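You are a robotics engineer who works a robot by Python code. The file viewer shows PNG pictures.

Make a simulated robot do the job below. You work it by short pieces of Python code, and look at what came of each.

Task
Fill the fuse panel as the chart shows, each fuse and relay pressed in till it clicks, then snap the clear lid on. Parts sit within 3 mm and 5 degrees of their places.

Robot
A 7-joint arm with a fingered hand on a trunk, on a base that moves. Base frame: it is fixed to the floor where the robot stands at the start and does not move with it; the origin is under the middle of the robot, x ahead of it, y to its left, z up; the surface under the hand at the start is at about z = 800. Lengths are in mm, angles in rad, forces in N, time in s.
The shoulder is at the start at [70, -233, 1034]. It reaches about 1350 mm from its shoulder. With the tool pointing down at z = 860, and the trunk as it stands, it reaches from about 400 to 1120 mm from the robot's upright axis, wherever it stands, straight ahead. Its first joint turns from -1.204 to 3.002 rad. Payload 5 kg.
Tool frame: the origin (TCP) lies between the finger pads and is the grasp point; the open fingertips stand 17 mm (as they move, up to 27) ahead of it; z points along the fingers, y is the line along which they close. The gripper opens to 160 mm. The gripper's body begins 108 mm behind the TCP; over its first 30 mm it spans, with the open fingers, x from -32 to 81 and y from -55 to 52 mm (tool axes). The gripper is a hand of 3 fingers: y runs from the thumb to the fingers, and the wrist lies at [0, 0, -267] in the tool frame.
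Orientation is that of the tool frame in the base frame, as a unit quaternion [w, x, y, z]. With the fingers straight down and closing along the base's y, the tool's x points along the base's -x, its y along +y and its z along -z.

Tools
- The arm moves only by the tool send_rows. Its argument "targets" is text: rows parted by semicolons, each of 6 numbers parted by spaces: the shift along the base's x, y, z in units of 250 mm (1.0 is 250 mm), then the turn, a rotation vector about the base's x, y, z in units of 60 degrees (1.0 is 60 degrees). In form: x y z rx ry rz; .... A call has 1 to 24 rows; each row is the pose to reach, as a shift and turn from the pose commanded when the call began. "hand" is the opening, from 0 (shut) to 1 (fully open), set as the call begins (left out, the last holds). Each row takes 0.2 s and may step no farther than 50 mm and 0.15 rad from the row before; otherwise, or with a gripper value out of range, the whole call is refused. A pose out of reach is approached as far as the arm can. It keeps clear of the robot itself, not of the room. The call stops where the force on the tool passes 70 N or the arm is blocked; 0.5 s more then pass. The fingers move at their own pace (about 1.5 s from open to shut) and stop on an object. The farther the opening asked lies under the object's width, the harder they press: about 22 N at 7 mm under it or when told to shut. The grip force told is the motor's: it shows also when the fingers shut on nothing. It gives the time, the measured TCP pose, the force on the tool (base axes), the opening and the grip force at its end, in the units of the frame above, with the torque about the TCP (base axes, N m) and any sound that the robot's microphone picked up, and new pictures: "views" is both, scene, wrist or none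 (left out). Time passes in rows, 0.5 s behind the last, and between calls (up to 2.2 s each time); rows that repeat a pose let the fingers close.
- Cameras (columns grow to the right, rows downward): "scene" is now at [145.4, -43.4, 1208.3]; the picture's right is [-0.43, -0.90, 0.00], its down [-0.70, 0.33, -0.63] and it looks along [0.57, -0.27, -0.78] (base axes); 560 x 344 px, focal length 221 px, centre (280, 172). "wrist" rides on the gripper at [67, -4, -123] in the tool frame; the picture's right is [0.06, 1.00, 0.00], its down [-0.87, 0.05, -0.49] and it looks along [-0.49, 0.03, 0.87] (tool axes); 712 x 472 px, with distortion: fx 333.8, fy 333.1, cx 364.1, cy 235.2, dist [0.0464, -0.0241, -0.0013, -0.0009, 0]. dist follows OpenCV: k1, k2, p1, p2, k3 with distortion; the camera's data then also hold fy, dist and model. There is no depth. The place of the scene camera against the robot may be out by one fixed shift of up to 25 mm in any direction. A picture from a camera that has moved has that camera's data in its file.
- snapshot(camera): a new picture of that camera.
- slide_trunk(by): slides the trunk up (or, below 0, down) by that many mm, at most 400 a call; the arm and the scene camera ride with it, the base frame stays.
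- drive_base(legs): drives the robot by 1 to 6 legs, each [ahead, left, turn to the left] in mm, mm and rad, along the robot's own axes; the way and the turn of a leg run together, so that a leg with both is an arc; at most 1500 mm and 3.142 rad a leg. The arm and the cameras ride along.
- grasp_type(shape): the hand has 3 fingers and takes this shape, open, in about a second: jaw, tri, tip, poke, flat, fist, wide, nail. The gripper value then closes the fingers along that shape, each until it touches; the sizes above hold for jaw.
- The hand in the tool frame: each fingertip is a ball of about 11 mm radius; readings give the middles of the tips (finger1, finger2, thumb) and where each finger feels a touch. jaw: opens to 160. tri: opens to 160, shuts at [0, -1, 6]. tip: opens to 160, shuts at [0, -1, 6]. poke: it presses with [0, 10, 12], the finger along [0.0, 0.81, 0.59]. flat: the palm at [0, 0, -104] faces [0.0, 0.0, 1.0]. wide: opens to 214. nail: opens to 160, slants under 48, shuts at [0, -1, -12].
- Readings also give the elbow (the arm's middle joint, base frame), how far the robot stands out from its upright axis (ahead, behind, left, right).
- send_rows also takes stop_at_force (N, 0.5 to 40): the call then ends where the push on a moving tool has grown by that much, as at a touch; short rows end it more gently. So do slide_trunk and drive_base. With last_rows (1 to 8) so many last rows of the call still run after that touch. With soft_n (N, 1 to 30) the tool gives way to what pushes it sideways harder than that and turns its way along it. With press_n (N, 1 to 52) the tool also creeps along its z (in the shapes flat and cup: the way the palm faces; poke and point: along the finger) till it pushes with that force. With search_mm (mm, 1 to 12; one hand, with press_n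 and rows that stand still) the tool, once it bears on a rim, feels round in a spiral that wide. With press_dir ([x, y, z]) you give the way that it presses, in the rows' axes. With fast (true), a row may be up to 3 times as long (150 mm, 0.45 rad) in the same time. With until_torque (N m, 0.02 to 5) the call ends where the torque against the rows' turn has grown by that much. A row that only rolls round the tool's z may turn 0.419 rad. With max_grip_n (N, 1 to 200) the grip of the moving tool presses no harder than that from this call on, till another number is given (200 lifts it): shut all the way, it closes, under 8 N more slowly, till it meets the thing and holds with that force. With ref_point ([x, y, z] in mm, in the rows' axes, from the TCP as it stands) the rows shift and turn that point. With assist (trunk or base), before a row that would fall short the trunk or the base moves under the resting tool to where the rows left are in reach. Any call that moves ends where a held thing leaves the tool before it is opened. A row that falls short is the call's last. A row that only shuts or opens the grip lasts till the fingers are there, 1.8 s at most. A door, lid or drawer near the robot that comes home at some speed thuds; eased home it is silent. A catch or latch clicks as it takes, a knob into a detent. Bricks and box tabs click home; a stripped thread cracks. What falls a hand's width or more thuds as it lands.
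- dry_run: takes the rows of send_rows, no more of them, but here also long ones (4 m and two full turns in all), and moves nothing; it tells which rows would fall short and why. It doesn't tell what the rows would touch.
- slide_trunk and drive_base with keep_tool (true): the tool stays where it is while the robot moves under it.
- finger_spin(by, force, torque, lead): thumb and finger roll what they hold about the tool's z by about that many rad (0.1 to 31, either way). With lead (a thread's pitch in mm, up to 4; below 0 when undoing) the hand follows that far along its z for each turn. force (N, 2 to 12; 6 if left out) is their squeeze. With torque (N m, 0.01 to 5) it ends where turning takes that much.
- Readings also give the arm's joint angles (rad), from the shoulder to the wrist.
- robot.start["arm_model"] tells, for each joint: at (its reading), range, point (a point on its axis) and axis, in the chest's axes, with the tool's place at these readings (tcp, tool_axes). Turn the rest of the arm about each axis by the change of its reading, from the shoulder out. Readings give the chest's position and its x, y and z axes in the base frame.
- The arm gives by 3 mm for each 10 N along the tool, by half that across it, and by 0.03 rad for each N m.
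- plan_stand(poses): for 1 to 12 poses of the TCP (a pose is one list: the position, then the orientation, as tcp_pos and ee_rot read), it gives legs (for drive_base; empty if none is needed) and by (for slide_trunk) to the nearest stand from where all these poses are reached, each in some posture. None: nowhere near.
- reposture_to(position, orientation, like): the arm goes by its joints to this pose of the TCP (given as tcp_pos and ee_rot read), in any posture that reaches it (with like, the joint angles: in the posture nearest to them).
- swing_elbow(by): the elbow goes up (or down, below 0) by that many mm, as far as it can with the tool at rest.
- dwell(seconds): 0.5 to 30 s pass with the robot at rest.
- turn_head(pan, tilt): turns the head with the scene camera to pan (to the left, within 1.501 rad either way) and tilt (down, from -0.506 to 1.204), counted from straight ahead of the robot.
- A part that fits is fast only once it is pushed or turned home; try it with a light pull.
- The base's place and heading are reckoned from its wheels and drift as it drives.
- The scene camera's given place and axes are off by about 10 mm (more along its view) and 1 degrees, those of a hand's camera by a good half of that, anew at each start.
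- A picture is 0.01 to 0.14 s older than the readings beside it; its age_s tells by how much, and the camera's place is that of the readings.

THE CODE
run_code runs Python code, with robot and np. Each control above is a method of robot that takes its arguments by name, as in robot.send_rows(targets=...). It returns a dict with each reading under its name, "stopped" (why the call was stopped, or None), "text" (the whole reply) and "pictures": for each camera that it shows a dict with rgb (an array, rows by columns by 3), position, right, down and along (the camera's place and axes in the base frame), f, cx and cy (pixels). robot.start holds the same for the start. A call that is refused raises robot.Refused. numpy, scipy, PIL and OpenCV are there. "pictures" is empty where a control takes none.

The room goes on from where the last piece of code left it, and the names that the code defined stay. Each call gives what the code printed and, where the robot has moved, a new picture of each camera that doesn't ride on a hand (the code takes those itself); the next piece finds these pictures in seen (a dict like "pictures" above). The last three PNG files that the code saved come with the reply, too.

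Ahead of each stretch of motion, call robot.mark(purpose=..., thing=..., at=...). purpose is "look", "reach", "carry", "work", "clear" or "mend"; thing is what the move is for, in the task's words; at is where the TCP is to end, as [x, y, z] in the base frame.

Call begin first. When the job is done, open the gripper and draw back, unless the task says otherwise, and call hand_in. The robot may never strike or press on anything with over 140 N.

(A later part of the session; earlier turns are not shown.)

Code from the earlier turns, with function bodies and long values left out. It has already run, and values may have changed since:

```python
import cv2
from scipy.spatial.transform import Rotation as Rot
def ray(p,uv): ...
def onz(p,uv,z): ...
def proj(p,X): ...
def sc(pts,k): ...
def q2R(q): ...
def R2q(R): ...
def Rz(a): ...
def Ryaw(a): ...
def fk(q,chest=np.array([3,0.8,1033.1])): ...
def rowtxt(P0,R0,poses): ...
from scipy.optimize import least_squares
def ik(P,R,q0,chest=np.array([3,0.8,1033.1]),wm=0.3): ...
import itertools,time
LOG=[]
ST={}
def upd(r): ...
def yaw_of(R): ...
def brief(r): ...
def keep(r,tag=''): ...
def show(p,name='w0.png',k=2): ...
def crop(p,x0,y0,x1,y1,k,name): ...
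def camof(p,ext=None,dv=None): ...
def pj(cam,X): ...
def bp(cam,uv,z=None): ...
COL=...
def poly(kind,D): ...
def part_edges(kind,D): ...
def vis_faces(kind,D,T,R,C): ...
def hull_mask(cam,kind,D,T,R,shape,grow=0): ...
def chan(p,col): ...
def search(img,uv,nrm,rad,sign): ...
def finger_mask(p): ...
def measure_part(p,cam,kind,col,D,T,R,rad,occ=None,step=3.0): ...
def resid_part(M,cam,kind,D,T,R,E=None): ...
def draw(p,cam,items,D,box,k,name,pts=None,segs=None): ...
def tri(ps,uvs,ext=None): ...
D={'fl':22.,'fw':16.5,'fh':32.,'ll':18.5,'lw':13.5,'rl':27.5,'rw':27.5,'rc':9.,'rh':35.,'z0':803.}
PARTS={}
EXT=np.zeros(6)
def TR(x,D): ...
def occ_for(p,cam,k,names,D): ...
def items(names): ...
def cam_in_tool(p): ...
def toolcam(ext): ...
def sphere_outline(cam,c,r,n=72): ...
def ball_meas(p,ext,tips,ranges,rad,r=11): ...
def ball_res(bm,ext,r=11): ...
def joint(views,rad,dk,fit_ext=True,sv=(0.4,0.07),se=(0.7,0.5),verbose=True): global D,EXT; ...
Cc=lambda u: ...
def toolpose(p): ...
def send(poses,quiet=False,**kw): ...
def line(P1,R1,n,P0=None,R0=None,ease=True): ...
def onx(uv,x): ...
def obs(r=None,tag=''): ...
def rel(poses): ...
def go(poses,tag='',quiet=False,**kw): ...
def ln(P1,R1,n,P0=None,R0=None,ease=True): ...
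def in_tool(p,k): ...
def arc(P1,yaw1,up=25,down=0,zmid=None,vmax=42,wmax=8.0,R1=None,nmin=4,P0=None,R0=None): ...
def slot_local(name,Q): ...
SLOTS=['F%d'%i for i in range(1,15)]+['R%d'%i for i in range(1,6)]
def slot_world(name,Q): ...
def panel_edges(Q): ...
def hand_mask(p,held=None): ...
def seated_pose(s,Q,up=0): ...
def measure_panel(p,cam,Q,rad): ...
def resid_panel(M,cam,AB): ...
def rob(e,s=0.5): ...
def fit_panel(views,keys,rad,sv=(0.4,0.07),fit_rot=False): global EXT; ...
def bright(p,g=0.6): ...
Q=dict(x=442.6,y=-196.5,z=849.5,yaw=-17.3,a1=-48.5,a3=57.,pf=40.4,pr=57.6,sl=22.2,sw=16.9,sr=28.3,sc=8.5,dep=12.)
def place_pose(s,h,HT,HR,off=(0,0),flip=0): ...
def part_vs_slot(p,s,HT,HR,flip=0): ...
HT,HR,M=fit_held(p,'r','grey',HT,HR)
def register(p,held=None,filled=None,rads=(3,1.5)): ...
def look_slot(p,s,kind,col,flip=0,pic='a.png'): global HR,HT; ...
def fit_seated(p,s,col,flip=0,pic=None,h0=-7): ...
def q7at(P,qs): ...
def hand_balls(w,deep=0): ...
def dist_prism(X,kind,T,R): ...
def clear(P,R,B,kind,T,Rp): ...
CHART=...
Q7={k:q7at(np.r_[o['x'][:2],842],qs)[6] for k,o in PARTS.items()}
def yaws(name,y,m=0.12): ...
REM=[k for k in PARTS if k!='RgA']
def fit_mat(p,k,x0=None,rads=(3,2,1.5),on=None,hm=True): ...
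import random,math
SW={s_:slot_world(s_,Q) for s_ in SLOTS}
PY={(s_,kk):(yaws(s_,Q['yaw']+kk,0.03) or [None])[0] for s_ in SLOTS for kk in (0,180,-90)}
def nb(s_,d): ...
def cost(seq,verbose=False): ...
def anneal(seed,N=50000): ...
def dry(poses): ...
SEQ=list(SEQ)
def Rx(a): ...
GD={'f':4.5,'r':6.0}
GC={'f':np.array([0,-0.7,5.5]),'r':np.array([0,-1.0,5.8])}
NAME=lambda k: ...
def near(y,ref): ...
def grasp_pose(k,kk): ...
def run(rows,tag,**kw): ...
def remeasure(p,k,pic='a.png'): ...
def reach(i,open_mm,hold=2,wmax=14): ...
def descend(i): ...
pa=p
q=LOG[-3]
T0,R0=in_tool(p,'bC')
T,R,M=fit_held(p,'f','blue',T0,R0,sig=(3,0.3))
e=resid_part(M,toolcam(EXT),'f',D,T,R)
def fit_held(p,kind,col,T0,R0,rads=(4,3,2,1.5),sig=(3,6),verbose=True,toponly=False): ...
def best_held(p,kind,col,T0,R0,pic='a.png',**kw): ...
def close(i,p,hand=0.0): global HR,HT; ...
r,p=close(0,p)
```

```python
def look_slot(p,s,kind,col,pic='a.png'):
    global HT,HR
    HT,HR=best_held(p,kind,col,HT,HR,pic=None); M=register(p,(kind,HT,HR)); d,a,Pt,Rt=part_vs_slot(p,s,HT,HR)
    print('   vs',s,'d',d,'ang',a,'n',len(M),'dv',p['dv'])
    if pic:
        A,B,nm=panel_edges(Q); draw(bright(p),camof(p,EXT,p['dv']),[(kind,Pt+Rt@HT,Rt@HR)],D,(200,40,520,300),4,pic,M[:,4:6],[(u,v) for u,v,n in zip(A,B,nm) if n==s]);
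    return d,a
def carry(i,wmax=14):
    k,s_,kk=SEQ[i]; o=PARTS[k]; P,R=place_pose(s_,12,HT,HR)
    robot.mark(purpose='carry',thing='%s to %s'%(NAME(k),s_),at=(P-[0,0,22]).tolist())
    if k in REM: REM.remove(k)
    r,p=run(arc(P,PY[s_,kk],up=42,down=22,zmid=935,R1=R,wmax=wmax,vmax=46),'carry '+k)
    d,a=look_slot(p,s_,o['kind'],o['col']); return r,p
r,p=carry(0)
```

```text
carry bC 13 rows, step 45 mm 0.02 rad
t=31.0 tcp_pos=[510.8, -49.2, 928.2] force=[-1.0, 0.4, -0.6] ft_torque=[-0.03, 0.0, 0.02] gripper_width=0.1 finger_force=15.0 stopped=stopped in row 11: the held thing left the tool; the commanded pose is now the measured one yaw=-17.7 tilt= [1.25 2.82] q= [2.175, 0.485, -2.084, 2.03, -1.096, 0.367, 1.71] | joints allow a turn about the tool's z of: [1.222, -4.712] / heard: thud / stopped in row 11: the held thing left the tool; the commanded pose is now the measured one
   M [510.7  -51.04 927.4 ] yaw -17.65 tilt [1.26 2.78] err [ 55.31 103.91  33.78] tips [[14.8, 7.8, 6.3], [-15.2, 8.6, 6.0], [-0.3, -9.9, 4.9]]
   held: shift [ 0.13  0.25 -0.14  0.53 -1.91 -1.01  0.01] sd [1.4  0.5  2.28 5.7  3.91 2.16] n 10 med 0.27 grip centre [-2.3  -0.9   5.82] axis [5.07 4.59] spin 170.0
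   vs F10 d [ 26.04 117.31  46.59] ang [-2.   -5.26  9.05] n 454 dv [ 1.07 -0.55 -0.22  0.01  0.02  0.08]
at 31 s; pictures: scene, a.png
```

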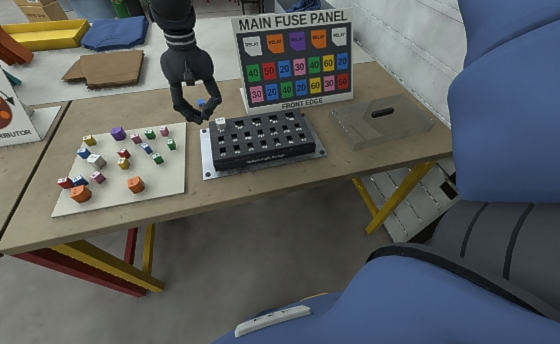

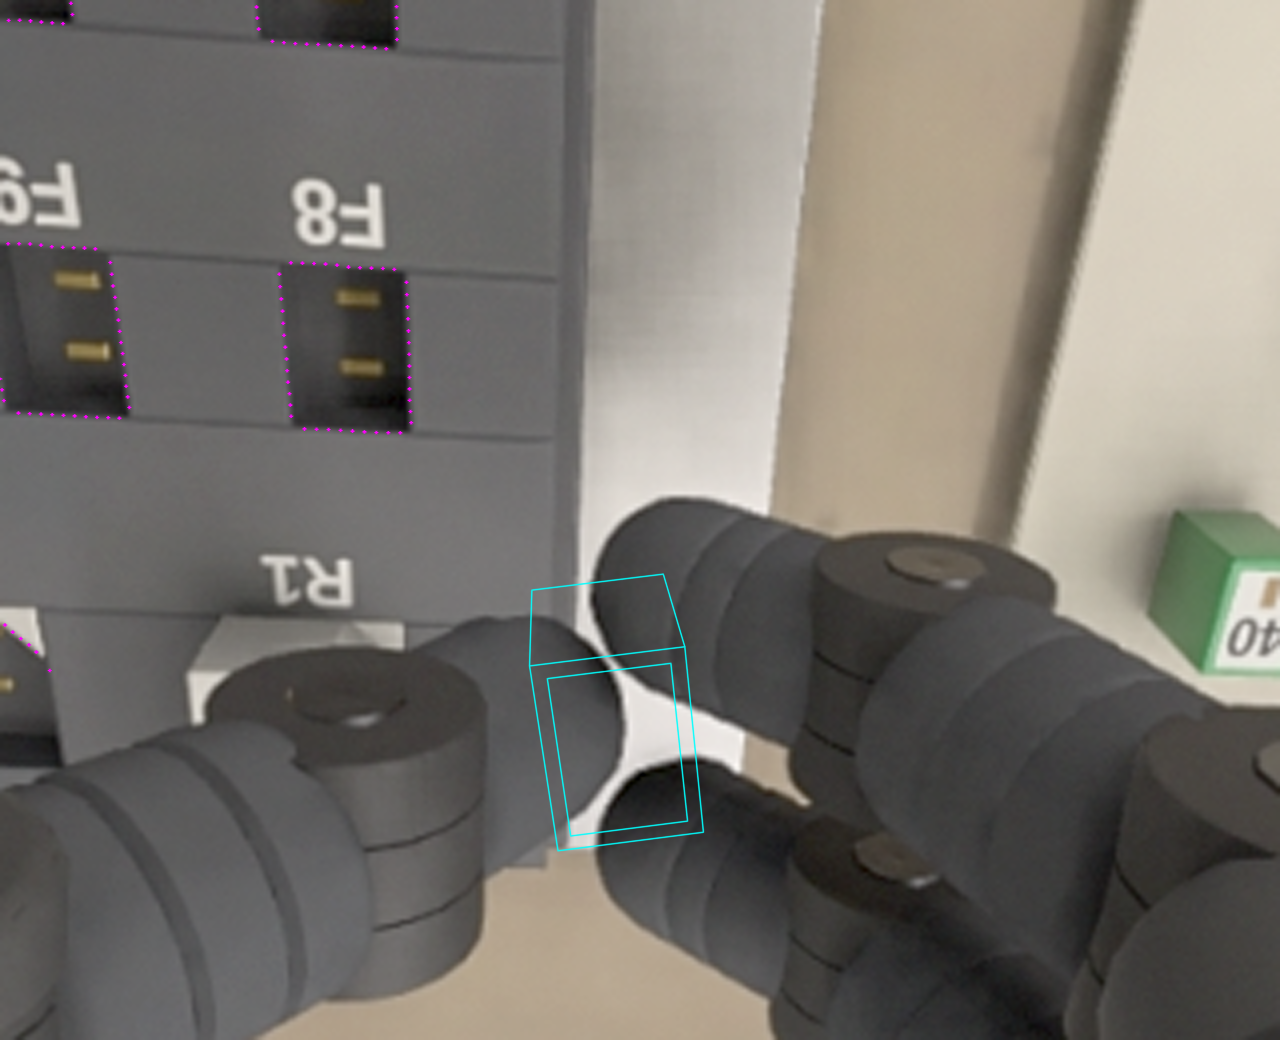

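```python
p=obs(None,'after drop'); show(bright(p,0.8),'w0.png')
S=robot.snapshot(camera='scene')['pictures']['scene']; crop(S,40,60,260,230,7,'b.png'); crop(S,180,85,225,125,20,'c.png')
print(onz(S,[[201,103]],812), onz(S,[[221,121]],873), SW['R1'])
```

```text
[[ 809.51 -103.22  812.  ]] [[ 579.88 -108.88  873.  ]] [ 529.36 -104.42  852.09]
at 31 s; pictures: w0.png, b.png, c.png
```

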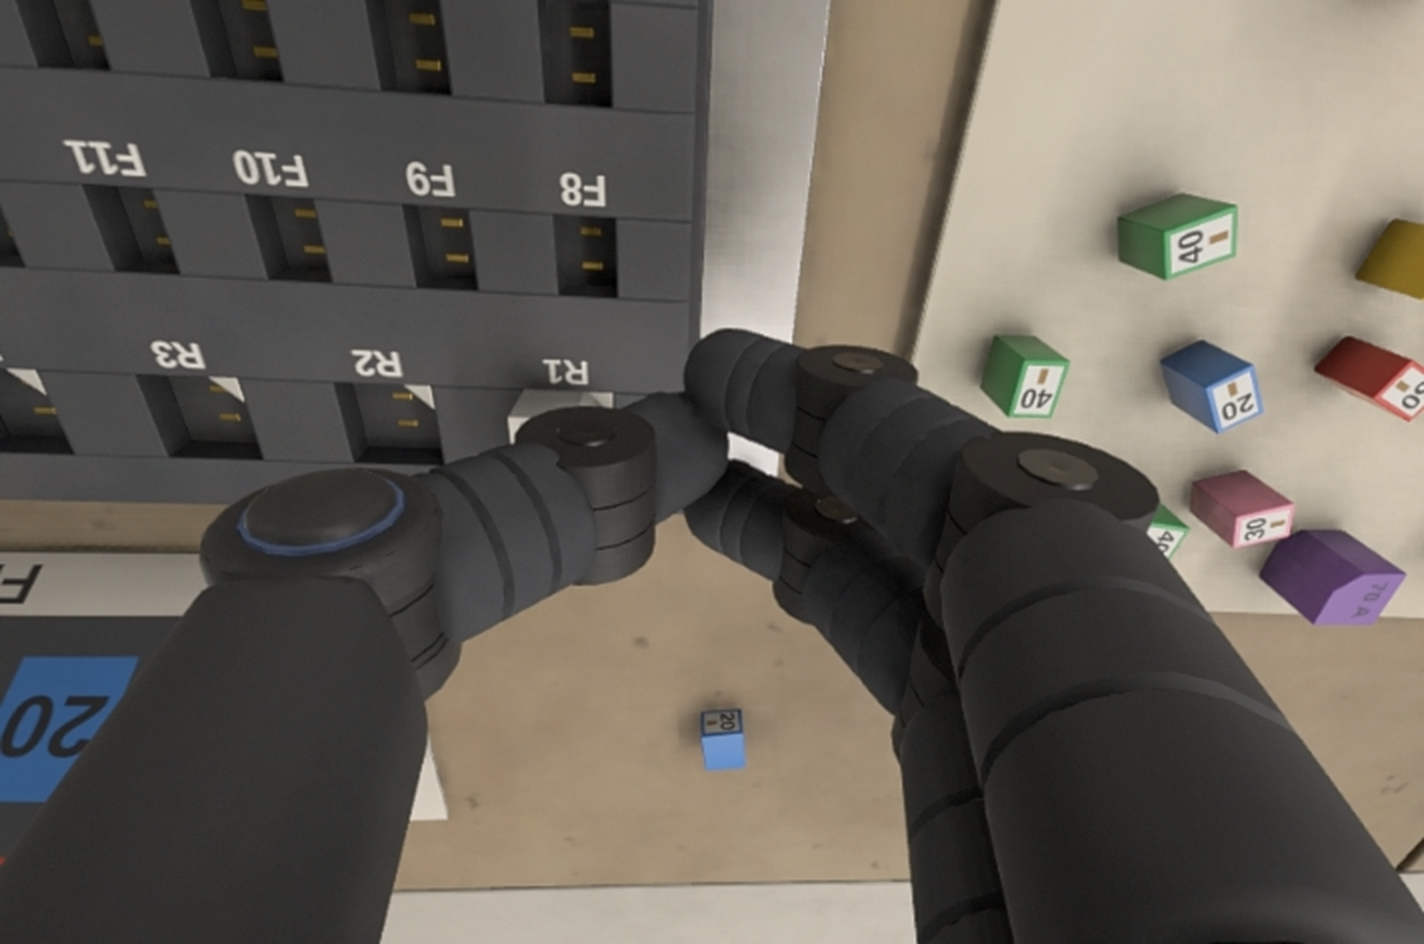

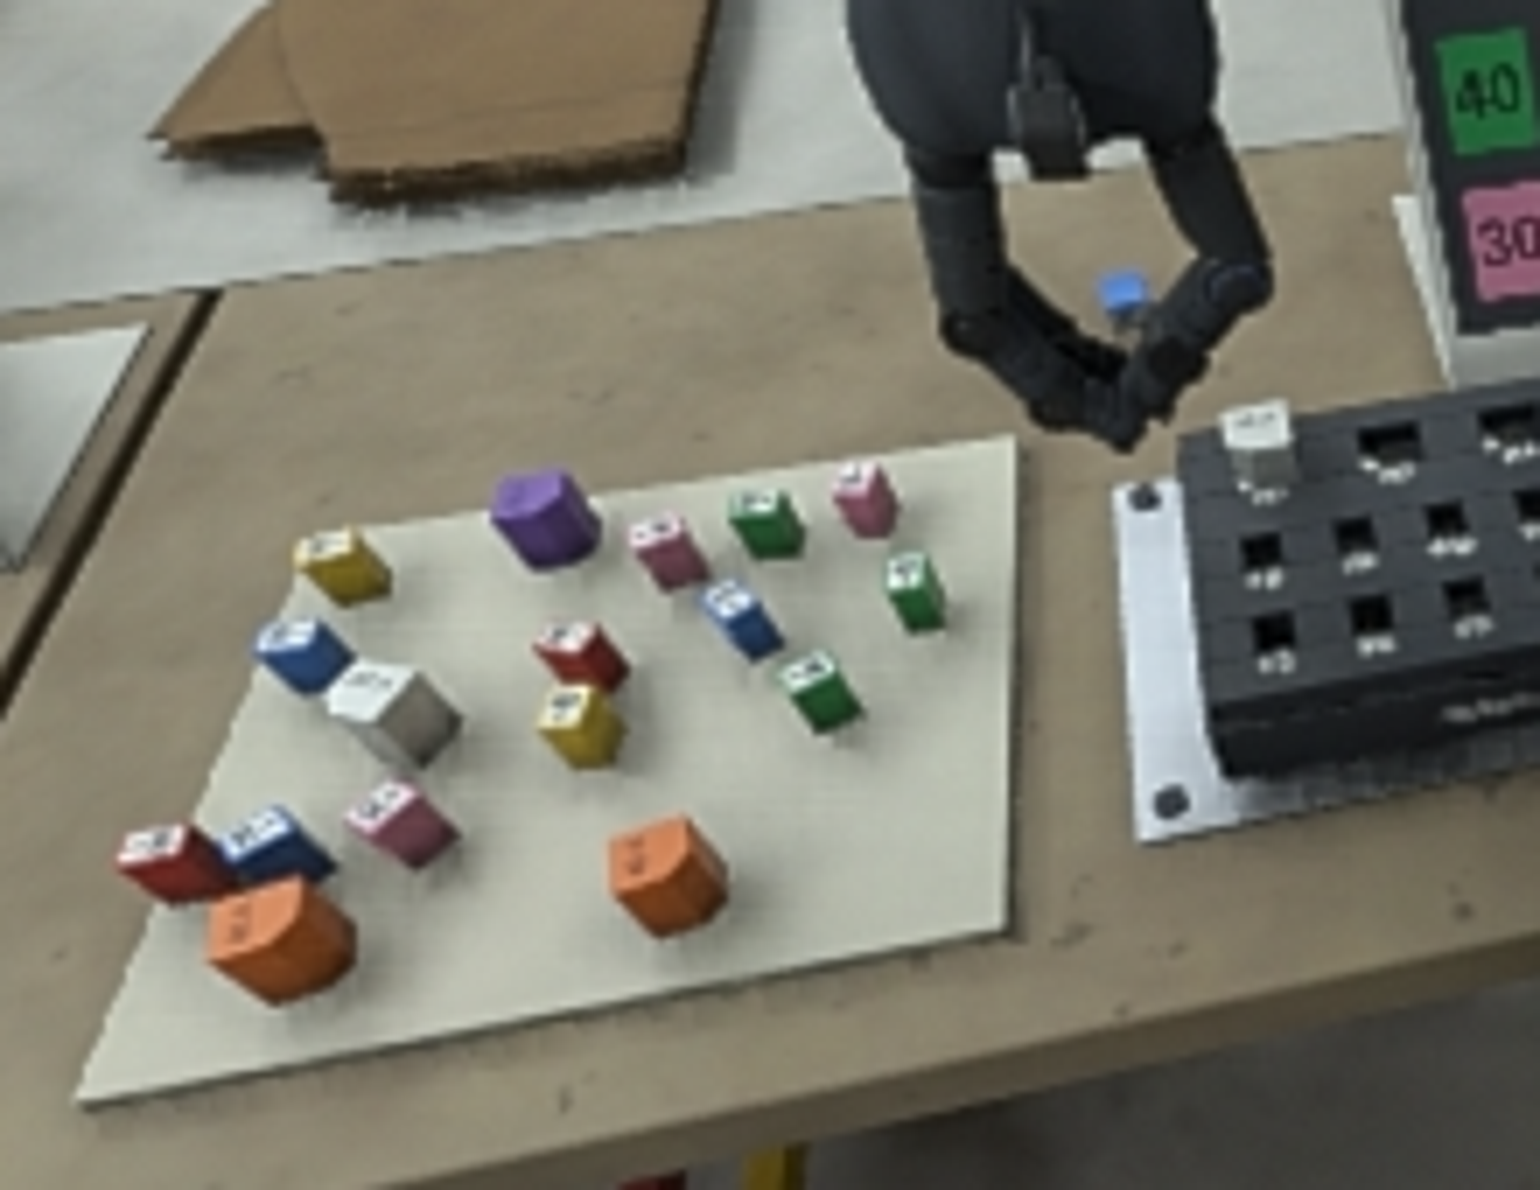

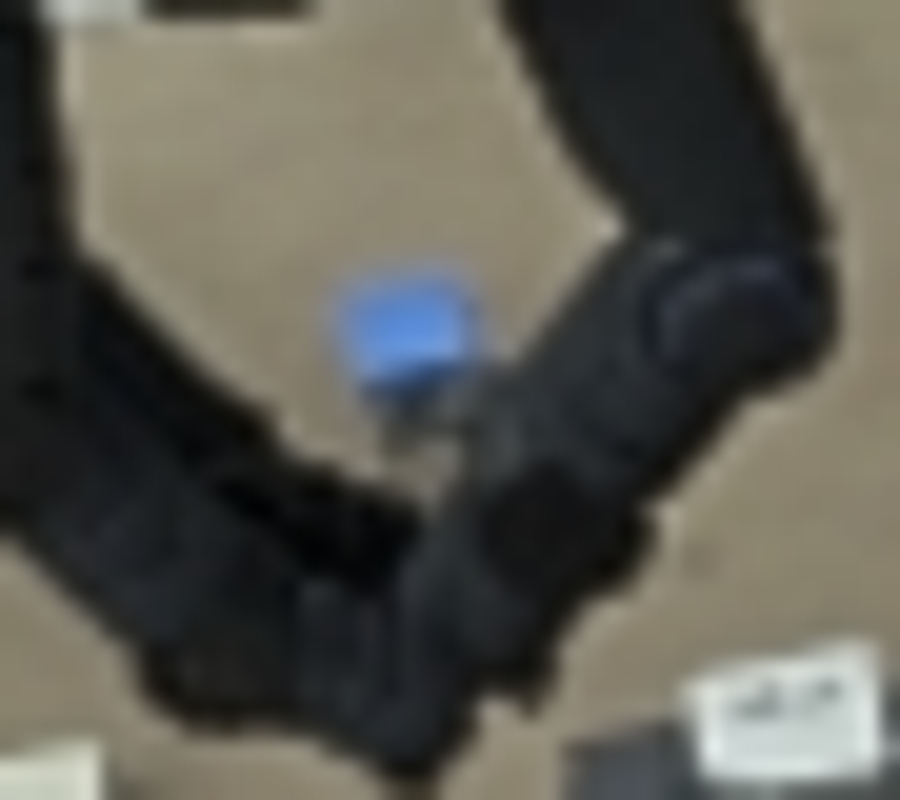

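```python
GD={'f':5.5,'r':6.5}; REFF=10.3; ZF,ZT=7.0,5.2
def thick(kind,d): return 27.5 if kind=='r' else (16.0 if d%180==0 else 21.5)
def pinch(kind,d,f):
    "part pose (T,R) in the tool frame for a pinch of thumb and one finger; d: which faces, f: +1 finger1, -1 finger2"
    L=thick(kind,d)+2*REFF; dy=np.sqrt(L*L-225-(ZF-ZT)**2)
    n=np.array([15*f,dy,ZF-ZT])/L; C=np.array([7.5*f,-0.7,(ZF+ZT)/2])
    up=np.array([0,0,-1.]); up-=n*(n@up); up/=np.linalg.norm(up)
    R=np.stack([np.cross(n,up),n,up],1)@Rz(-d); h=poly(kind,D)[1]
    g=np.array([0,0,h-GD[kind]])
    if kind=='r': g+=[2.0,0,0] if d%180==0 else [0,-2.0,0]
    return C-R@g,R,dy-23
def hand_balls2(w,f=None):
    B=[]
    for x,sg,z,y in [(15,1,ZF,w/2+10.8),(-15,1,ZF,w/2+10.8),(0,-1,ZT,w/2+12.2)]:
        an=np.radians(np.interp(y,[12,24,35],[43,35,31]) if sg>0 else np.interp(y,[19,37],[29,21]))
        for t in np.linspace(0,28,8): B.append([x,sg*(y+t*np.sin(an)),z-t*np.cos(an),11 if t<20 else 12.5])
    return np.array(B)
def tool_for(T,Rp,kind,d,f):
    t,R,w=pinch(kind,d,f); Rt=Rp@R.T; return T-Rt@t,Rt,w
for kind,s0,ns in [('f','F11',('F10','F12','F3','F4','F5','R2','R3','R4')),('f','F12',('R3','R4')),('f','F4',('F3','F5','F10','F11','F12')),('r','R3',('R2','R4','F10','F11','F12'))]:
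    for d in (0,90,180,270):
        for f in (1,-1):
            P,R,w=tool_for(*seated_pose(s0,Q),kind,d,f); out={}
            for n in ns:
                c=[round(float(clear(P,R,hand_balls2(w+e),'r' if n[0]=='R' else 'f',*seated_pose(n,Q))),1) for e in (0,6)]
                if min(c)<4: out[n]=c
            print(s0,d,f,'yaw %.0f w %.1f'%(yaw_of(R),w),out)
```

```text
F11 0 1 yaw -41 w 10.3 {'F10': [-3.0, -4.7], 'F12': [-1.9, -4.0], 'R3': [-1.3, -1.0]}
F11 0 -1 yaw 7 w 10.3 {'F10': [-3.0, -4.7], 'F12': [-1.9, -4.0], 'F4': [-2.0, -2.0]}
F11 90 1 yaw 52 w 16.3 {'F10': [-7.5, -7.3], 'F4': [-0.2, -1.8], 'R3': [0.9, -1.0]}
F11 90 -1 yaw 94 w 16.3 {'F12': [-7.5, -7.3], 'F4': [-0.2, -1.8], 'R3': [0.9, -1.0]}
F11 180 1 yaw 139 w 10.3 {'F10': [-1.9, -4.0], 'F12': [-3.0, -4.7], 'F4': [-2.0, -2.0]}
F11 180 -1 yaw -173 w 10.3 {'F10': [-1.9, -4.0], 'F12': [-3.0, -4.7], 'R3': [-1.3, -1.0]}
F11 270 1 yaw -128 w 16.3 {'F12': [-7.5, -7.3], 'F4': [1.3, -1.0], 'R3': [-0.7, -2.2]}
F11 270 -1 yaw -86 w 16.3 {'F10': [-7.5, -7.3], 'F4': [1.3, -1.0], 'R3': [-0.7, -2.2]}
F12 0 1 yaw -41 w 10.3 {'R3': [1.1, -0.2]}
F12 0 -1 yaw 7 w 10.3 {}
F12 90 1 yaw 52 w 16.3 {'R4': [0.9, -1.0]}
F12 90 -1 yaw 94 w 16.3 {'R4': [2.1, 0.8]}
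F12 180 1 yaw 139 w 10.3 {}
F12 180 -1 yaw -173 w 10.3 {'R4': [-1.8, -2.4]}
F12 270 1 yaw -128 w 16.3 {'R4': [-0.7, -2.2]}
F12 270 -1 yaw -86 w 16.3 {'R4': [1.1, 0.2]}
F4 0 1 yaw -41 w 10.3 {'F3': [-3.0, -4.7], 'F5': [-1.9, -4.0], 'F11': [-2.0, -2.0]}
F4 0 -1 yaw 7 w 10.3 {'F3': [-3.0, -4.7], 'F5': [-1.9, -4.0]}
F4 90 1 yaw 52 w 16.3 {'F3': [-7.5, -7.3], 'F11': [1.3, -1.0]}
F4 90 -1 yaw 94 w 16.3 {'F5': [-7.5, -7.3], 'F11': [1.3, -1.0]}
F4 180 1 yaw 139 w 10.3 {'F3': [-1.9, -4.0], 'F5': [-3.0, -4.7]}
F4 180 -1 yaw -173 w 10.3 {'F3': [-1.9, -4.0], 'F5': [-3.0, -4.7], 'F11': [-2.0, -2.0]}
F4 270 1 yaw -128 w 16.3 {'F5': [-7.5, -7.3], 'F11': [-0.2, -1.8]}
F4 270 -1 yaw -86 w 16.3 {'F3': [-7.5, -7.3], 'F11': [-0.2, -1.8]}
R3 0 1 yaw -35 w 22.7 {'R2': [0.0, -1.1], 'R4': [1.6, -0.3]}
R3 0 -1 yaw 1 w 22.7 {'R2': [0.0, -1.1], 'R4': [1.6, -0.3]}
R3 90 1 yaw 55 w 22.7 {'F11': [5.4, 3.6]}
R3 90 -1 yaw 91 w 22.7 {'R4': [0.4, 0.4], 'F11': [5.4, 3.6]}
R3 180 1 yaw 145 w 22.7 {'R2': [1.6, -0.3], 'R4': [0.0, -1.1]}
R3 180 -1 yaw -179 w 22.7 {'R2': [1.6, -0.3], 'R4': [0.0, -1.1]}
R3 270 1 yaw -125 w 22.7 {'R4': [0.4, 0.4]}
R3 270 -1 yaw -89 w 22.7 {}
at 31 s; pictures: none, as the robot has not moved
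```

```python
cam=camof(p,EXT,p.get('dv')); print('fallen',bp(cam,sc([[701,735],[744,734],[745,769],[704,770]],2),818.5))
PARTS['bC']['x']=np.array([735.,-100,73]); REM=[k for k in PARTS if k not in('RgA',)]
KIND=lambda s_: 'r' if s_[0]=='R' else 'f'
DF=[(d,f) for d in (0,90,180,270) for f in (1,-1)]
Q7['bC']=0.95
OPT={}
for k in REM:
    o=PARTS[k]
    for d,f in DF:
        P,R,w=tool_for(*TR(o['x'],D),o['kind'],d,f); ys=yaws(k,yaw_of(R),0.2)
        if not ys: continue
        B=hand_balls2(w+13); cl={j:round(float(clear(P,R,B,PARTS[j]['kind'],*TR(PARTS[j]['x'],D))),1) for j in REM if j!=k and np.linalg.norm(PARTS[j]['x'][:2]-o['x'][:2])<90}
        OPT[k,(d,f)]=(float(ys[0]),{j:c for j,c in cl.items() if c<5})
PY={}
for s_ in SLOTS:
    for d,f in DF:
        P,R,w=tool_for(*seated_pose(s_,Q),KIND(s_),d,f); ys=yaws(s_,yaw_of(R),0.2)
        if not ys: continue
        B=hand_balls2(w+3); cl={n:round(float(clear(P,R,B,KIND(n),*seated_pose(n,Q))),1) for n in SLOTS if n!=s_ and np.linalg.norm(SW[n]-SW[s_])<90}
        PY[s_,(d,f)]=(float(ys[0]),{n:c for n,c in cl.items() if c<2})
XY={k:tuple(map(float,PARTS[k]['x'][:2])) for k in REM}; SXY={s_:tuple(map(float,SW[s_][:2])) for s_ in SLOTS}
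START=dict(pos=(510,-51),y=-17,fill={'R1'})
def cost(seq,verbose=False):
    c=0; pos=START['pos']; y=START['y']; left={k for k,_,_ in seq}; fill=set(START['fill'])
    for n,(k,s_,kk) in enumerate(seq):
        left.discard(k); yp,cl=OPT[k,kk]
        if (s_,kk) not in PY: c+=200; continue
        ys,pc=PY[s_,kk]
        pen=sum((5-v)*1.2+(20 if v<2.5 else 0) for j,v in cl.items() if j in left)
        pen+=sum((2-v)*0.35+(3*(-0.8-v)+3 if v<-0.8 else 0) for j,v in pc.items() if j in fill)
        if k=='bC' and n<2: pen+=10
        t1=max(math.dist(pos,XY[k])/220,abs(yp-y)/65)+abs(yp-y)/300; t2=max(math.dist(XY[k],SXY[s_])/220,abs(ys-yp)/65)+abs(ys-yp)/300
        if abs(yp-y)>175 or abs(ys-yp)>175: pen+=10
        c+=t1+t2+pen
        if verbose: print(n,k,s_,kk,'pick %.0f place %.0f'%(yp,ys),'turns %.0f %.0f'%(yp-y,ys-yp),'pen %.1f'%pen,{j:v for j,v in cl.items() if j in left},{j:v for j,v in pc.items() if j in fill})
        pos=SXY[s_]; y=ys; fill.add(s_)
    return c
def anneal(seed,N=60000,init=None,T0=4):
    rd=random.Random(seed); sl={c:[s_ for s_ in SLOTS if CHART[s_]==c and s_ not in START['fill']] for c in COL}; OP={k:[kk for (j,kk) in OPT if j==k] for k in REM}
    seq=init or [(k,sl[PARTS[k]['col']].pop(),OP[k][0]) for k in REM]
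    c=cost(seq); best=(c,seq)
    for it in range(N):
        T=T0*(0.03/T0)**(it/N); s2=list(seq); u=rd.random(); i=rd.randrange(len(seq)); j=rd.randrange(len(seq))
        if u<0.4:
            e=s2.pop(i)
            if rd.random()<0.4: e=(e[0],e[1],rd.choice(OP[e[0]]))
            s2.insert(j,e)
        elif u<0.5: s2[i],s2[j]=s2[j],s2[i]
        elif u<0.7:
            js=[j for j in range(len(seq)) if j!=i and PARTS[seq[j][0]]['col']==PARTS[seq[i][0]]['col']]
            if not js: continue
            j=rd.choice(js); a,b=s2[i],s2[j]
            if rd.random()<0.5: s2[i]=(a[0],b[1],a[2]); s2[j]=(b[0],a[1],b[2])
            else: s2[i]=(b[0],a[1],a[2] if a[2] in OP[b[0]] else b[2]); s2[j]=(a[0],b[1],b[2] if b[2] in OP[a[0]] else a[2])
        else: s2[i]=(s2[i][0],s2[i][1],rd.choice(OP[s2[i][0]]))
        c2=cost(s2)
        if c2<c or rd.random()<math.exp(max(-50,(c-c2)/T)): seq,c=s2,c2
        if c<best[0]: best=(c,seq)
    return best
t0=time.time(); res=[anneal(i,120000,T0=8) for i in range(6)]; print([round(float(x[0]),1) for x in res],time.time()-t0)
SEQ=list(min(res)[1]); cost(SEQ,True)
```

```text
fallen [[ 725.51 -112.48  818.5 ]
 [ 731.42  -91.04  818.5 ]
 [ 758.66  -96.84  818.5 ]
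 [ 752.74 -118.06  818.5 ]]
[85.2, 87.1, 95.8, 91.0, 85.9, 107.7] 71.55173420906067
0 yA F13 (0, -1) pick -1 place 7 turns 16 8 pen 0.0 {} {}
1 gA F12 (90, 1) pick -16 place 52 turns -23 68 pen 0.0 {} {}
2 bA F14 (90, -1) pick 128 place 94 turns 76 -34 pen 0.0 {} {}
3 pC F11 (90, 1) pick 220 place 52 turns 127 -168 pen 0.0 {} {}
4 RoB R4 (90, 1) pick 155 place 55 turns 103 -100 pen 0.0 {} {}
5 bC F10 (90, 1) pick 142 place 52 turns 87 -90 pen 0.0 {} {}
6 gC F3 (0, -1) pick 88 place 7 turns 36 -81 pen 0.0 {} {}
7 RgB R5 (90, 1) pick 30 place 55 turns 22 25 pen 0.0 {} {}
8 bB F4 (90, -1) pick 217 place 94 turns 162 -123 pen 2.9 {'rB': 3.1} {'F11': 0.1}
9 yB F5 (90, -1) pick 196 place 94 turns 102 -102 pen 0.7 {} {'F12': 0.1}
10 pA F6 (90, -1) pick 233 place 94 turns 139 -139 pen 0.7 {} {'F13': 0.1}
11 rA F9 (90, 1) pick 117 place 52 turns 23 -65 pen 0.0 {} {}
12 gB F8 (90, 1) pick 53 place 52 turns 1 -1 pen 0.7 {} {'R1': -0.0}
13 bD F2 (90, 1) pick 140 place 52 turns 88 -88 pen 0.7 {} {'F9': 0.1}
14 RoA R2 (270, -1) pick 11 place -89 turns -41 -100 pen 0.0 {} {}
15 Rp R3 (270, -1) pick 3 place -89 turns 92 -92 pen 0.0 {} {}
16 pB F1 (90, 1) pick -16 place 52 turns 73 68 pen 0.7 {} {'F8': 0.1}
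17 rB F7 (90, -1) pick 8 place 94 turns -44 86 pen 0.7 {} {'F14': 0.1}
at 31 s; pictures: none, as the robot has not moved
```

```python
OPT_ALL=dict(OPT)
OPT={(k,kk):v for (k,kk),v in OPT_ALL.items() if PARTS[k]['kind']=='r' or kk[0] in (90,270)}
t0=time.time(); res=[anneal(10+i,120000,T0=8) for i in range(5)]; print([round(float(x[0]),1) for x in res],time.time()-t0)
b=min(res)
for i in range(2):
    c=anneal(50+i,100000,init=list(b[1]),T0=1.5); b=min(b,c)
SEQ=list(b[1]); print(cost(SEQ,True))
```

```text
[116.8, 117.3, 116.8, 116.7, 116.8] 47.29381775856018
0 gA F12 (90, -1) pick 26 place 94 turns 43 68 pen 0.0 {} {}
1 RgB R5 (180, -1) pick 156 place 181 turns 62 25 pen 0.0 {} {}
2 pC F11 (90, 1) pick 220 place 52 turns 39 -168 pen 0.0 {} {}
3 yB F13 (90, -1) pick 196 place 94 turns 144 -102 pen 0.0 {} {}
4 bB F14 (90, -1) pick 217 place 94 turns 123 -123 pen 3.0 {'rB': 3.1} {'R5': -0.0}
5 bC F10 (90, 1) pick 142 place 52 turns 48 -90 pen 0.0 {} {}
6 Rp R3 (0, 1) pick 57 place -35 turns 5 -92 pen 0.0 {} {}
7 rB F9 (90, 1) pick -34 place 52 turns 1 86 pen 0.0 {} {}
8 RoB R2 (90, 1) pick 155 place 55 turns 103 -100 pen 0.0 {} {}
9 rA F7 (90, -1) pick 158 place 94 turns 104 -65 pen 0.7 {} {'F14': 0.1}
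10 pA F6 (90, 1) pick 191 place 52 turns 97 -139 pen 0.7 {} {'F13': 0.1}
11 yA F5 (90, 1) pick 44 place 52 turns -8 8 pen 0.7 {} {'F12': 0.1}
12 gB F8 (90, 1) pick 53 place 52 turns 1 -1 pen 0.7 {} {'R1': -0.0}
13 bD F4 (90, 1) pick 140 place 52 turns 88 -88 pen 0.7 {} {'F11': 0.1}
14 gC F3 (90, 1) pick 133 place 52 turns 81 -81 pen 30.6 {'pB': -3.3} {'F10': 0.1}
15 bA F2 (90, 1) pick 86 place 52 turns 34 -34 pen 0.7 {} {'F9': 0.1}
16 pB F1 (90, 1) pick -16 place 52 turns -68 68 pen 0.7 {} {'F8': 0.1}
17 RoA R4 (270, -1) pick 11 place -89 turns -41 -100 pen 0.0 {} {}
116.57877612523188
at 31 s; pictures: none, as the robot has not moved
```

```python
OPT=dict(OPT_ALL)
t0=time.time(); res=[anneal(100+i,150000,T0=5) for i in range(8)]; print([round(float(x[0]),1) for x in res],time.time()-t0)
b=min(res)
for i in range(2):
    c=anneal(150+i,100000,init=list(b[1]),T0=1.2); b=min(b,c)
SEQ=list(b[1]); print(cost(SEQ,True))
```

```text
[85.0, 86.4, 86.1, 86.4, 86.0, 85.0, 85.7, 86.4] 105.14930248260498
0 yA F13 (0, -1) pick -1 place 7 turns 16 8 pen 0.0 {} {}
1 gA F12 (90, 1) pick -16 place 52 turns -23 68 pen 0.0 {} {}
2 bA F14 (90, -1) pick 128 place 94 turns 76 -34 pen 0.0 {} {}
3 pC F11 (90, 1) pick 220 place 52 turns 127 -168 pen 0.0 {} {}
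4 Rp R3 (90, -1) pick 183 place 91 turns 131 -92 pen 0.0 {} {}
5 bC F10 (90, 1) pick 142 place 52 turns 51 -90 pen 0.0 {} {}
6 rA F9 (90, 1) pick 117 place 52 turns 65 -65 pen 0.0 {} {}
7 gB F8 (90, 1) pick 53 place 52 turns 1 -1 pen 0.7 {} {'R1': -0.0}
8 RgB R5 (180, -1) pick 156 place 181 turns 104 25 pen 0.0 {} {}
9 gC F3 (180, 1) pick 220 place 139 turns 38 -81 pen 0.0 {} {}
10 bB F4 (90, -1) pick 217 place 94 turns 78 -123 pen 2.9 {'rB': 3.1} {'F11': 0.1}
11 RoB R4 (90, 1) pick 155 place 55 turns 61 -100 pen 0.0 {} {}
12 yB F5 (90, -1) pick 196 place 94 turns 141 -102 pen 0.7 {} {'F12': 0.1}
13 pA F6 (90, -1) pick 233 place 94 turns 139 -139 pen 0.7 {} {'F13': 0.1}
14 bD F2 (90, 1) pick 140 place 52 turns 47 -88 pen 0.7 {} {'F9': 0.1}
15 RoA R2 (270, -1) pick 11 place -89 turns -41 -100 pen 0.0 {} {}
16 pB F1 (90, 1) pick -16 place 52 turns 73 68 pen 0.7 {} {'F8': 0.1}
17 rB F7 (90, -1) pick 8 place 94 turns -44 86 pen 0.7 {} {'F14': 0.1}
85.04325835204604
at 31 s; pictures: none, as the robot has not moved
```

```python
HIST=[]
def grasp_pose(k,kk):
    o=PARTS[k]; P,R,w=tool_for(*TR(o['x'],D),o['kind'],*kk)
    return P,R,near(yaw_of(R),OPT[k,kk][0]),w
def onmat(): return [k for k in REM if k!='bC' or STOOD]
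STOOD=False
def remeasure(p,k,pic='a.png'):
    best=None
    for dy in (0,-5,5):
        f=fit_mat(p,k,PARTS[k]['x']+[0,0,dy],rads=(5,3,2,1.5),hm=False,on=onmat())
        if f is not None and (best is None or f[2]/f[1]<best[2]/best[1]): best=f
    print('   part',k,'was',PARTS[k]['x'],'now',best[0],'n',best[1],'med %.2f'%best[2]); PARTS[k]['x']=best[0]
    if pic: draw(bright(p,0.8),camof(p,EXT),items([k]),D,(230,110,490,310),4,pic)
    return best
def reach(i,open_mm=None,hold=2,wmax=14,up=26):
    k,s_,kk=SEQ[i]; G,R,y,w=grasp_pose(k,kk)
    robot.mark(purpose='reach',thing='%s for %s'%(NAME(k),s_),at=G.tolist())
    rows=[(ST['M'].copy(),ST['MR'].copy())]*hold+arc(G+[0,0,33],y,up=up,down=16,zmid=925,R1=R,wmax=wmax,vmax=46)
    r,p=run(rows,'reach '+k,hand=(w+12 if open_mm is None else open_mm)/160); remeasure(p,k); return r,p
def descend(i):
    k,s_,kk=SEQ[i]; G,R,y,w=grasp_pose(k,kk); G=G-[0,0,1.3]; h=ST['M'][2]-G[2]
    rows=[(G+[0,0,h*f],R) for f in (0.75,0.42,0.14,0.0)]
    r,p=go(rows,'at '+k,hand=(w+12)/160); HIST.append(('desc',k,ST['M']-G)); remeasure(p,k)
    G,R,y,w=grasp_pose(k,kk); e=R.T@(ST['M']-G); print('   off in tool axes',e,'yaw %.1f'%(near(yaw_of(ST['MR']),y)-y)); return r,p,e
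ST['yaw']=-17.6
r,p=reach(0,hold=0,up=0)
r,p,e=descend(0); show(bright(p,0.8))
```

```text
reach yA 7 rows, step 44 mm 0.07 rad
t=33.1 tcp_pos=[552.0, 193.1, 872.7] force=[-1.3, 0.2, -1.2] ft_torque=[0.02, 0.0, -0.03] gripper_width=21.3 finger_force=0.1 stopped=None yaw=-0.6 tilt= [1.04 2.29] q= [2.049, 0.054, -2.018, 1.745, -1.035, 0.374, 1.602] | joints allow a turn about the tool's z of: [1.396, -4.887]
   M [550.22 194.05 871.92] yaw -0.51 tilt [1.3 2.5] err [ 0.13  2.5  -0.45] tips [[15.0, 22.0, 5.7], [-15.5, 22.4, 6.5], [0.3, -22.8, 5.4]]
   part yA was [557.7  191.01 -25.01] now [557.67 191.23 -25.48] n 128 med 0.16
t=34.2 tcp_pos=[550.7, 193.1, 838.6] force=[0.6, 0.1, -0.6] ft_torque=[0.0, -0.01, -0.01] gripper_width=21.3 finger_force=0.0 stopped=None yaw=-1.4 tilt= [1.18 2.51] q= [2.012, 0.049, -2.044, 1.745, -1.011, 0.333, 1.618] | joints allow a turn about the tool's z of: [1.396, -4.887]
   M [550.76 192.44 838.52] yaw -1.36 tilt [1.16 2.58] err [0.7  0.62 0.45] tips [[15.0, 22.0, 5.7], [-15.5, 22.4, 6.5], [0.3, -22.8, 5.4]]
   part yA was [557.67 191.23 -25.48] now [558.06 191.31 -25.57] n 125 med 0.15
   off in tool axes [-0.27  0.49  0.88] yaw -0.0
at 34 s; pictures: scene, a.png, w0.png
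```

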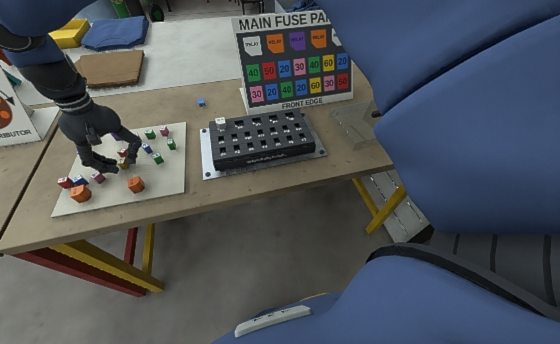

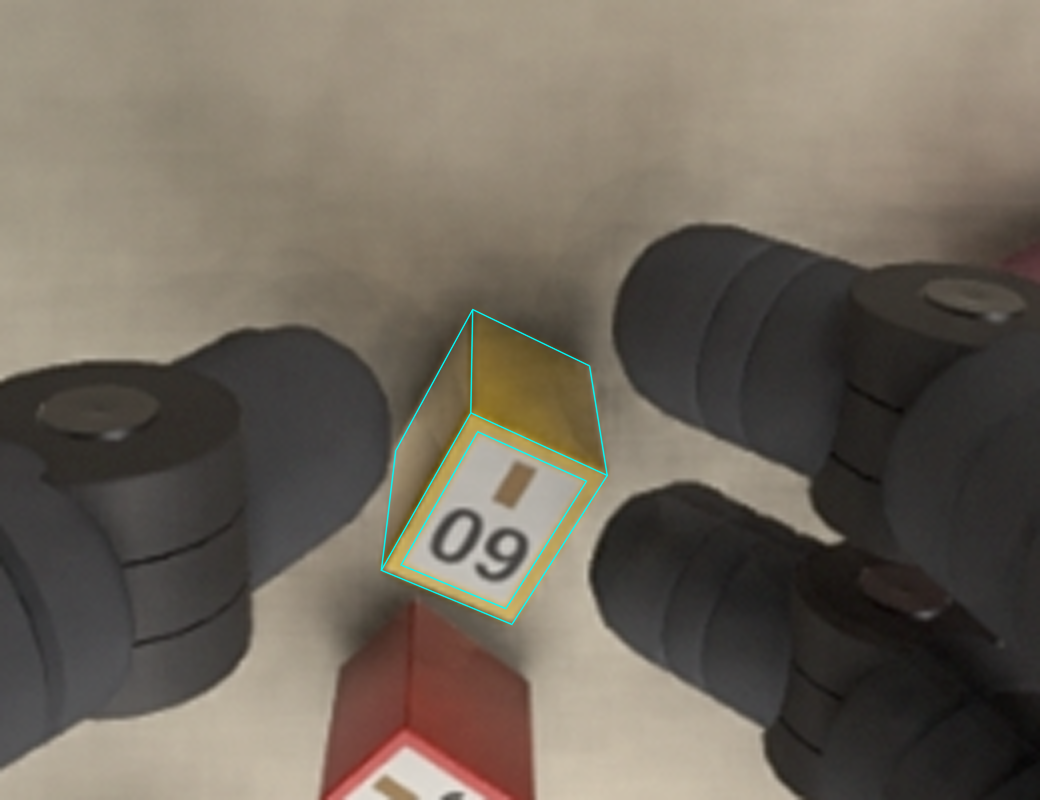

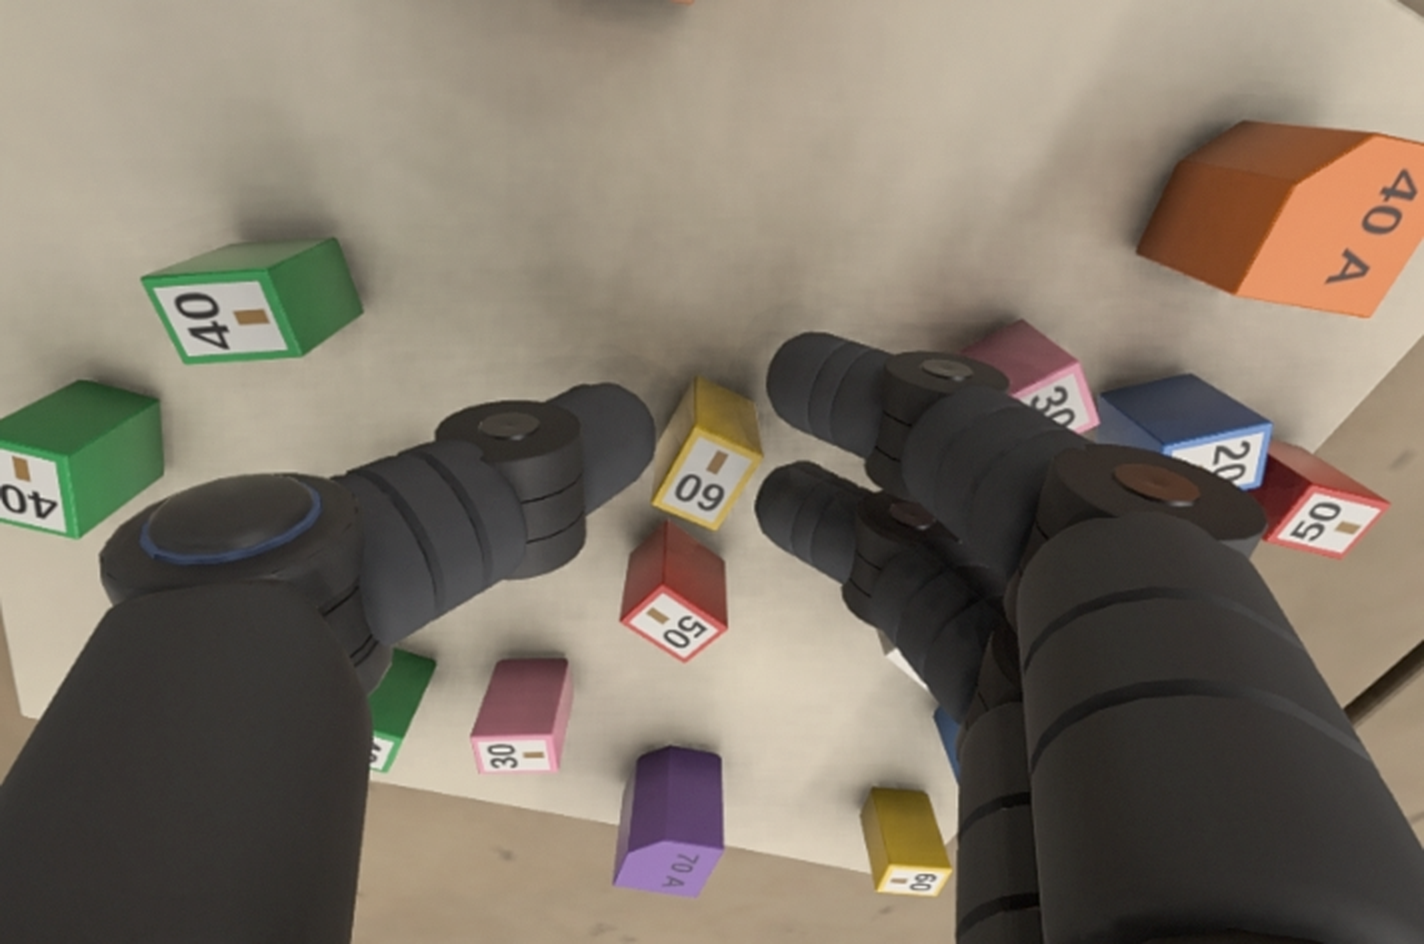

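```python
def close(i,p,under=3.6):
    global HT,HR
    k,s_,kk=SEQ[i]; o=PARTS[k]; G,R,y,w=grasp_pose(k,kk); Tw,Rw=TR(o['x'],D); e=R.T@(ST['M']-G)
    small=abs(e[0])<1.8 and abs(e[1])<1.0 and -0.6<e[2]<1.6
    rows=[(ST['M'].copy(),ST['MR'].copy())] if small else [(G-[0,0,0.5],R)]*3
    r,p=go(rows,'grip '+k,hand=(w-under)/160)
    HT,HR=best_held(p,o['kind'],o['col'],p['MR'].T@(Tw-p['M']),p['MR'].T@Rw); contacts(o['kind'],r)
    return r,p
def contacts(kind,r):
    h=poly(kind,D)[1]; print('   tips in part frame (z from top)',[(HR.T@(np.array(t)-HT)-[0,0,h]).round(1).tolist() for t in r['fingertips']],'lean in world',np.degrees((ST['MR']@HR)[:2,2]))
r,p=close(0,p)
```

```text
t=35.3 tcp_pos=[550.8, 193.0, 838.9] force=[0.6, -0.1, 1.0] ft_torque=[0.01, -0.03, 0.03] gripper_width=9.9 finger_force=12.8 stopped=None yaw=-1.5 tilt= [1.18 2.62] q= [2.012, 0.049, -2.042, 1.747, -1.011, 0.333, 1.618] | mean force: [0.07, 0.1, -0.1] / touch: [[5.8, 1.6, 1.2], [-11.3, 9.8, 5.2], [-5.1, -5.4, 4.8]] / joints allow a turn about the tool's z of: [1.396, -4.887]
   M [550.94 192.48 838.76] yaw -1.36 tilt [1.2  2.61] err [0.18 0.04 0.25] tips [[14.7, 5.5, 2.2], [-14.9, 18.0, 7.0], [0.4, -13.3, 3.5]]
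   held: shift [ 1.26 -0.07 -1.91 -1.    1.12 -0.34 -0.19] sd [0.89 0.13 1.35 1.33 1.32 0.69] n 85 med 0.24 grip centre [-4.65  1.61  0.47] axis [-5.95  1.59] spin -152.2
   tips in part frame (z from top) [[-18.7, -5.3, -9.1], [1.9, 19.7, -10.5], [2.7, -15.3, -9.5]] lean in world [ 4.8  -1.15]
at 35 s; pictures: scene, a.png
```

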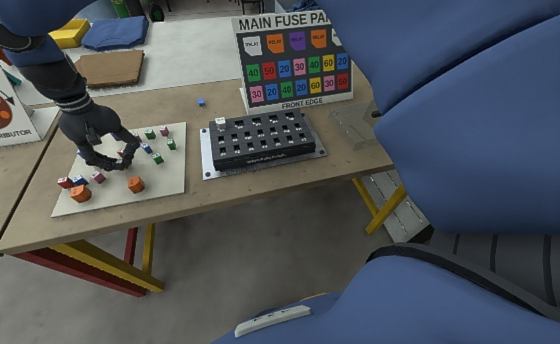

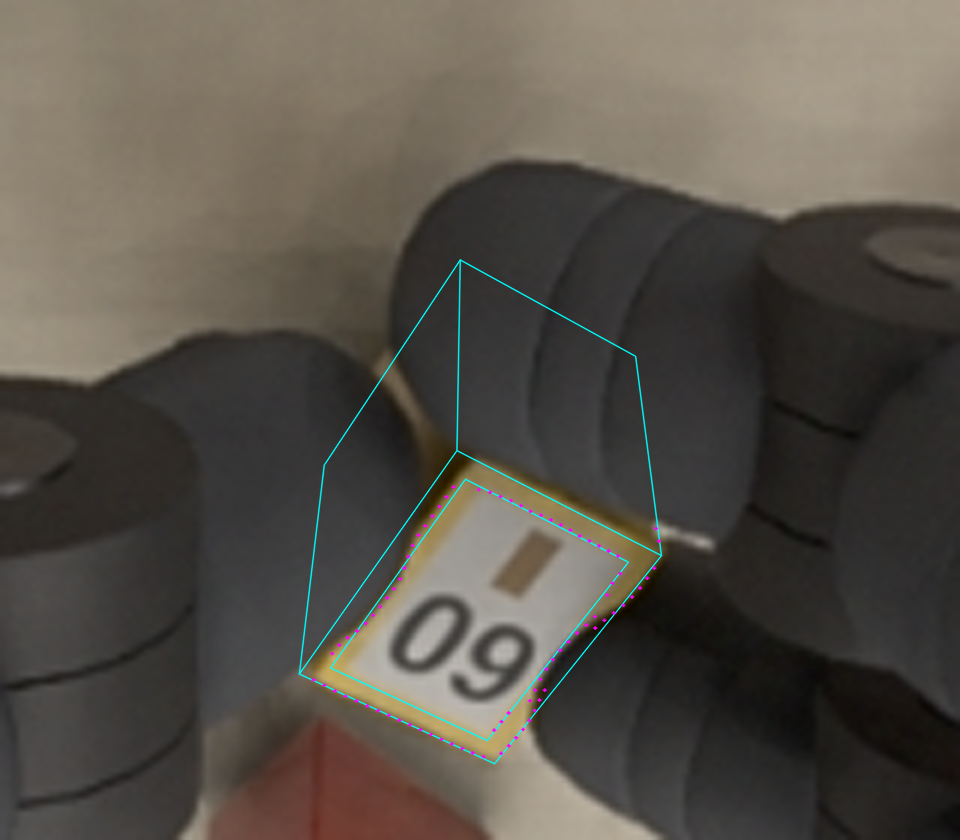

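```python
def finger_balls(tips):
    B=[]
    for i,c in enumerate(tips):
        sg=-1 if i==2 else 1; y=abs(c[1]); an=np.radians(np.interp(y,[5,12,24,35],[47,43,35,31]) if sg>0 else np.interp(y,[12,19,37],[33,29,21]))
        for t in np.linspace(0,30,11): B.append([c[0],c[1]+sg*t*np.sin(an),c[2]-t*np.cos(an),11 if t<20 else 13.5])
    return np.array(B)
def hidden(X,B,margin=0.8):
    C=toolcam(EXT)[0]; d=X-C; L=np.linalg.norm(d,axis=1); d=d/L[:,None]
    t=np.clip((B[:,:3]-C)@d.T,0,L[None,:]); dist=np.linalg.norm(C+t[...,None]*d[None]-B[:,None,:3],axis=2)
    return (dist<B[:,3:4]+margin).any(0)
def fit_held(p,kind,col,T0,R0,rads=(4,3,2,1.5),sig=(3,6),verbose=True,toponly=False,pin=None):
    "pose of a part in the tool frame; pin=(d,f) adds the pinch as a weak constraint"
    tc=toolcam(EXT); E=part_edges(kind,D); lab=np.array([e[2]=='l' for e in E]); top=np.array(['t' in e[3] for e in E]); EA=np.array([e[0] for e in E]); EB=np.array([e[1] for e in E])
    FB=finger_balls(p['tips']); tips=np.array(p['tips'])
    h=poly(kind,D)[1]; cen=np.array([0,0,h-GD[kind]]); c0=T0+R0@cen; x=np.zeros(7)
    def pose(x):
        R=Rot.from_rotvec(np.radians(x[3:6])).as_matrix()@R0; return c0+x[:3]-R@cen,R
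    for rad in rads:
        T,R=pose(x); M=measure_part(p,tc,kind,col,D,T,R,rad,None,2.0); i=M[:,0].astype(int)
        ok=~hidden((EA[i]+(EB[i]-EA[i])*M[:,1:2])@R.T+T,FB)
        if toponly: ok&=top[i]
        M=M[ok]; L=lab[M[:,0].astype(int)]
        def f(x):
            T,R=pose(x); ex=[]
            if pin is not None:
                a,b=(tips[0 if pin[1]>0 else 1]-T)@R@Rz(-pin[0]),(tips[2]-T)@R@Rz(-pin[0]); ex=[(a[1]+b[1])/2/1.0,(a[0]-b[0])/3,(a[2]-b[2])/2]
            return np.r_[rob(resid_part(M,tc,kind,D,T,R,(EA,EB))-L*x[6]),x[:6]/np.repeat(sig,3),(x[6]-0.1)/0.15,ex]
        s=least_squares(f,x); x=s.x
    T,R=pose(x); sd=np.sqrt(np.diag(np.linalg.inv(s.jac.T@s.jac))); e=resid_part(M,tc,kind,D,T,R)-L*x[6]
    ST['fit']=(len(M),float(np.median(np.abs(e))),float((np.abs(e)<0.45).sum()-0.5*(np.abs(e)>0.45).sum()))
    if verbose: print('   held: sd',sd[:6],'n',len(M),'med %.2f'%ST['fit'][1],'grip centre',T+R@cen,'axis',np.degrees(R[:2,2]),'spin %.1f'%np.degrees(np.arctan2(R[1,0],R[0,0])))
    return T,R,M
def pinch_from_tips(p,kind,kk,Tprev,Rprev):
    "expected pose: faces square to the tips' line, centred on it"
    tips=np.array(p['tips']); a,b=tips[0 if kk[1]>0 else 1],tips[2]; n=(a-b)/np.linalg.norm(a-b); n0=Rprev@Rz(kk[0])@[0,1,0]
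    R=Rot.from_rotvec(np.cross(n0,n)*0.7).as_matrix()@Rprev; cen=np.array([0,0,poly(kind,D)[1]-GD[kind]]); c=Tprev+Rprev@cen
    c=c+np.array([0,1,0])*((a+b)/2-c)[1]
    return c-R@cen,R
Tw,Rw=TR(PARTS['yA']['x'],D); T0,R0=pinch_from_tips(p,'f',(0,-1),p['MR'].T@(Tw-p['M']),p['MR'].T@Rw)
p=obs(None,'grip rest')
HT,HR=best_held(p,'f','yellow',T0,R0,pin=(0,-1),sig=(2,4)); contacts('f',r)
tc=toolcam(EXT); pts=np.concatenate([pj(tc,sphere_outline(tc,c,11)) for c in p['tips']])
draw(bright(p),tc,[],D,(300,150,420,280),8,'b.png',pts);
```

```text
held: sd [0.71 0.12 1.08 1.13 1.21 0.66] n 73 med 0.16 grip centre [-7.74  1.83  5.12] axis [-4.11  7.05] spin -150.0
   tips in part frame (z from top) [[-21.3, -8.4, -3.8], [-1.9, 17.7, -4.9], [0.5, -17.2, -6.3]] lean in world [3.09 4.37]
at 35 s; pictures: a.png, b.png
```

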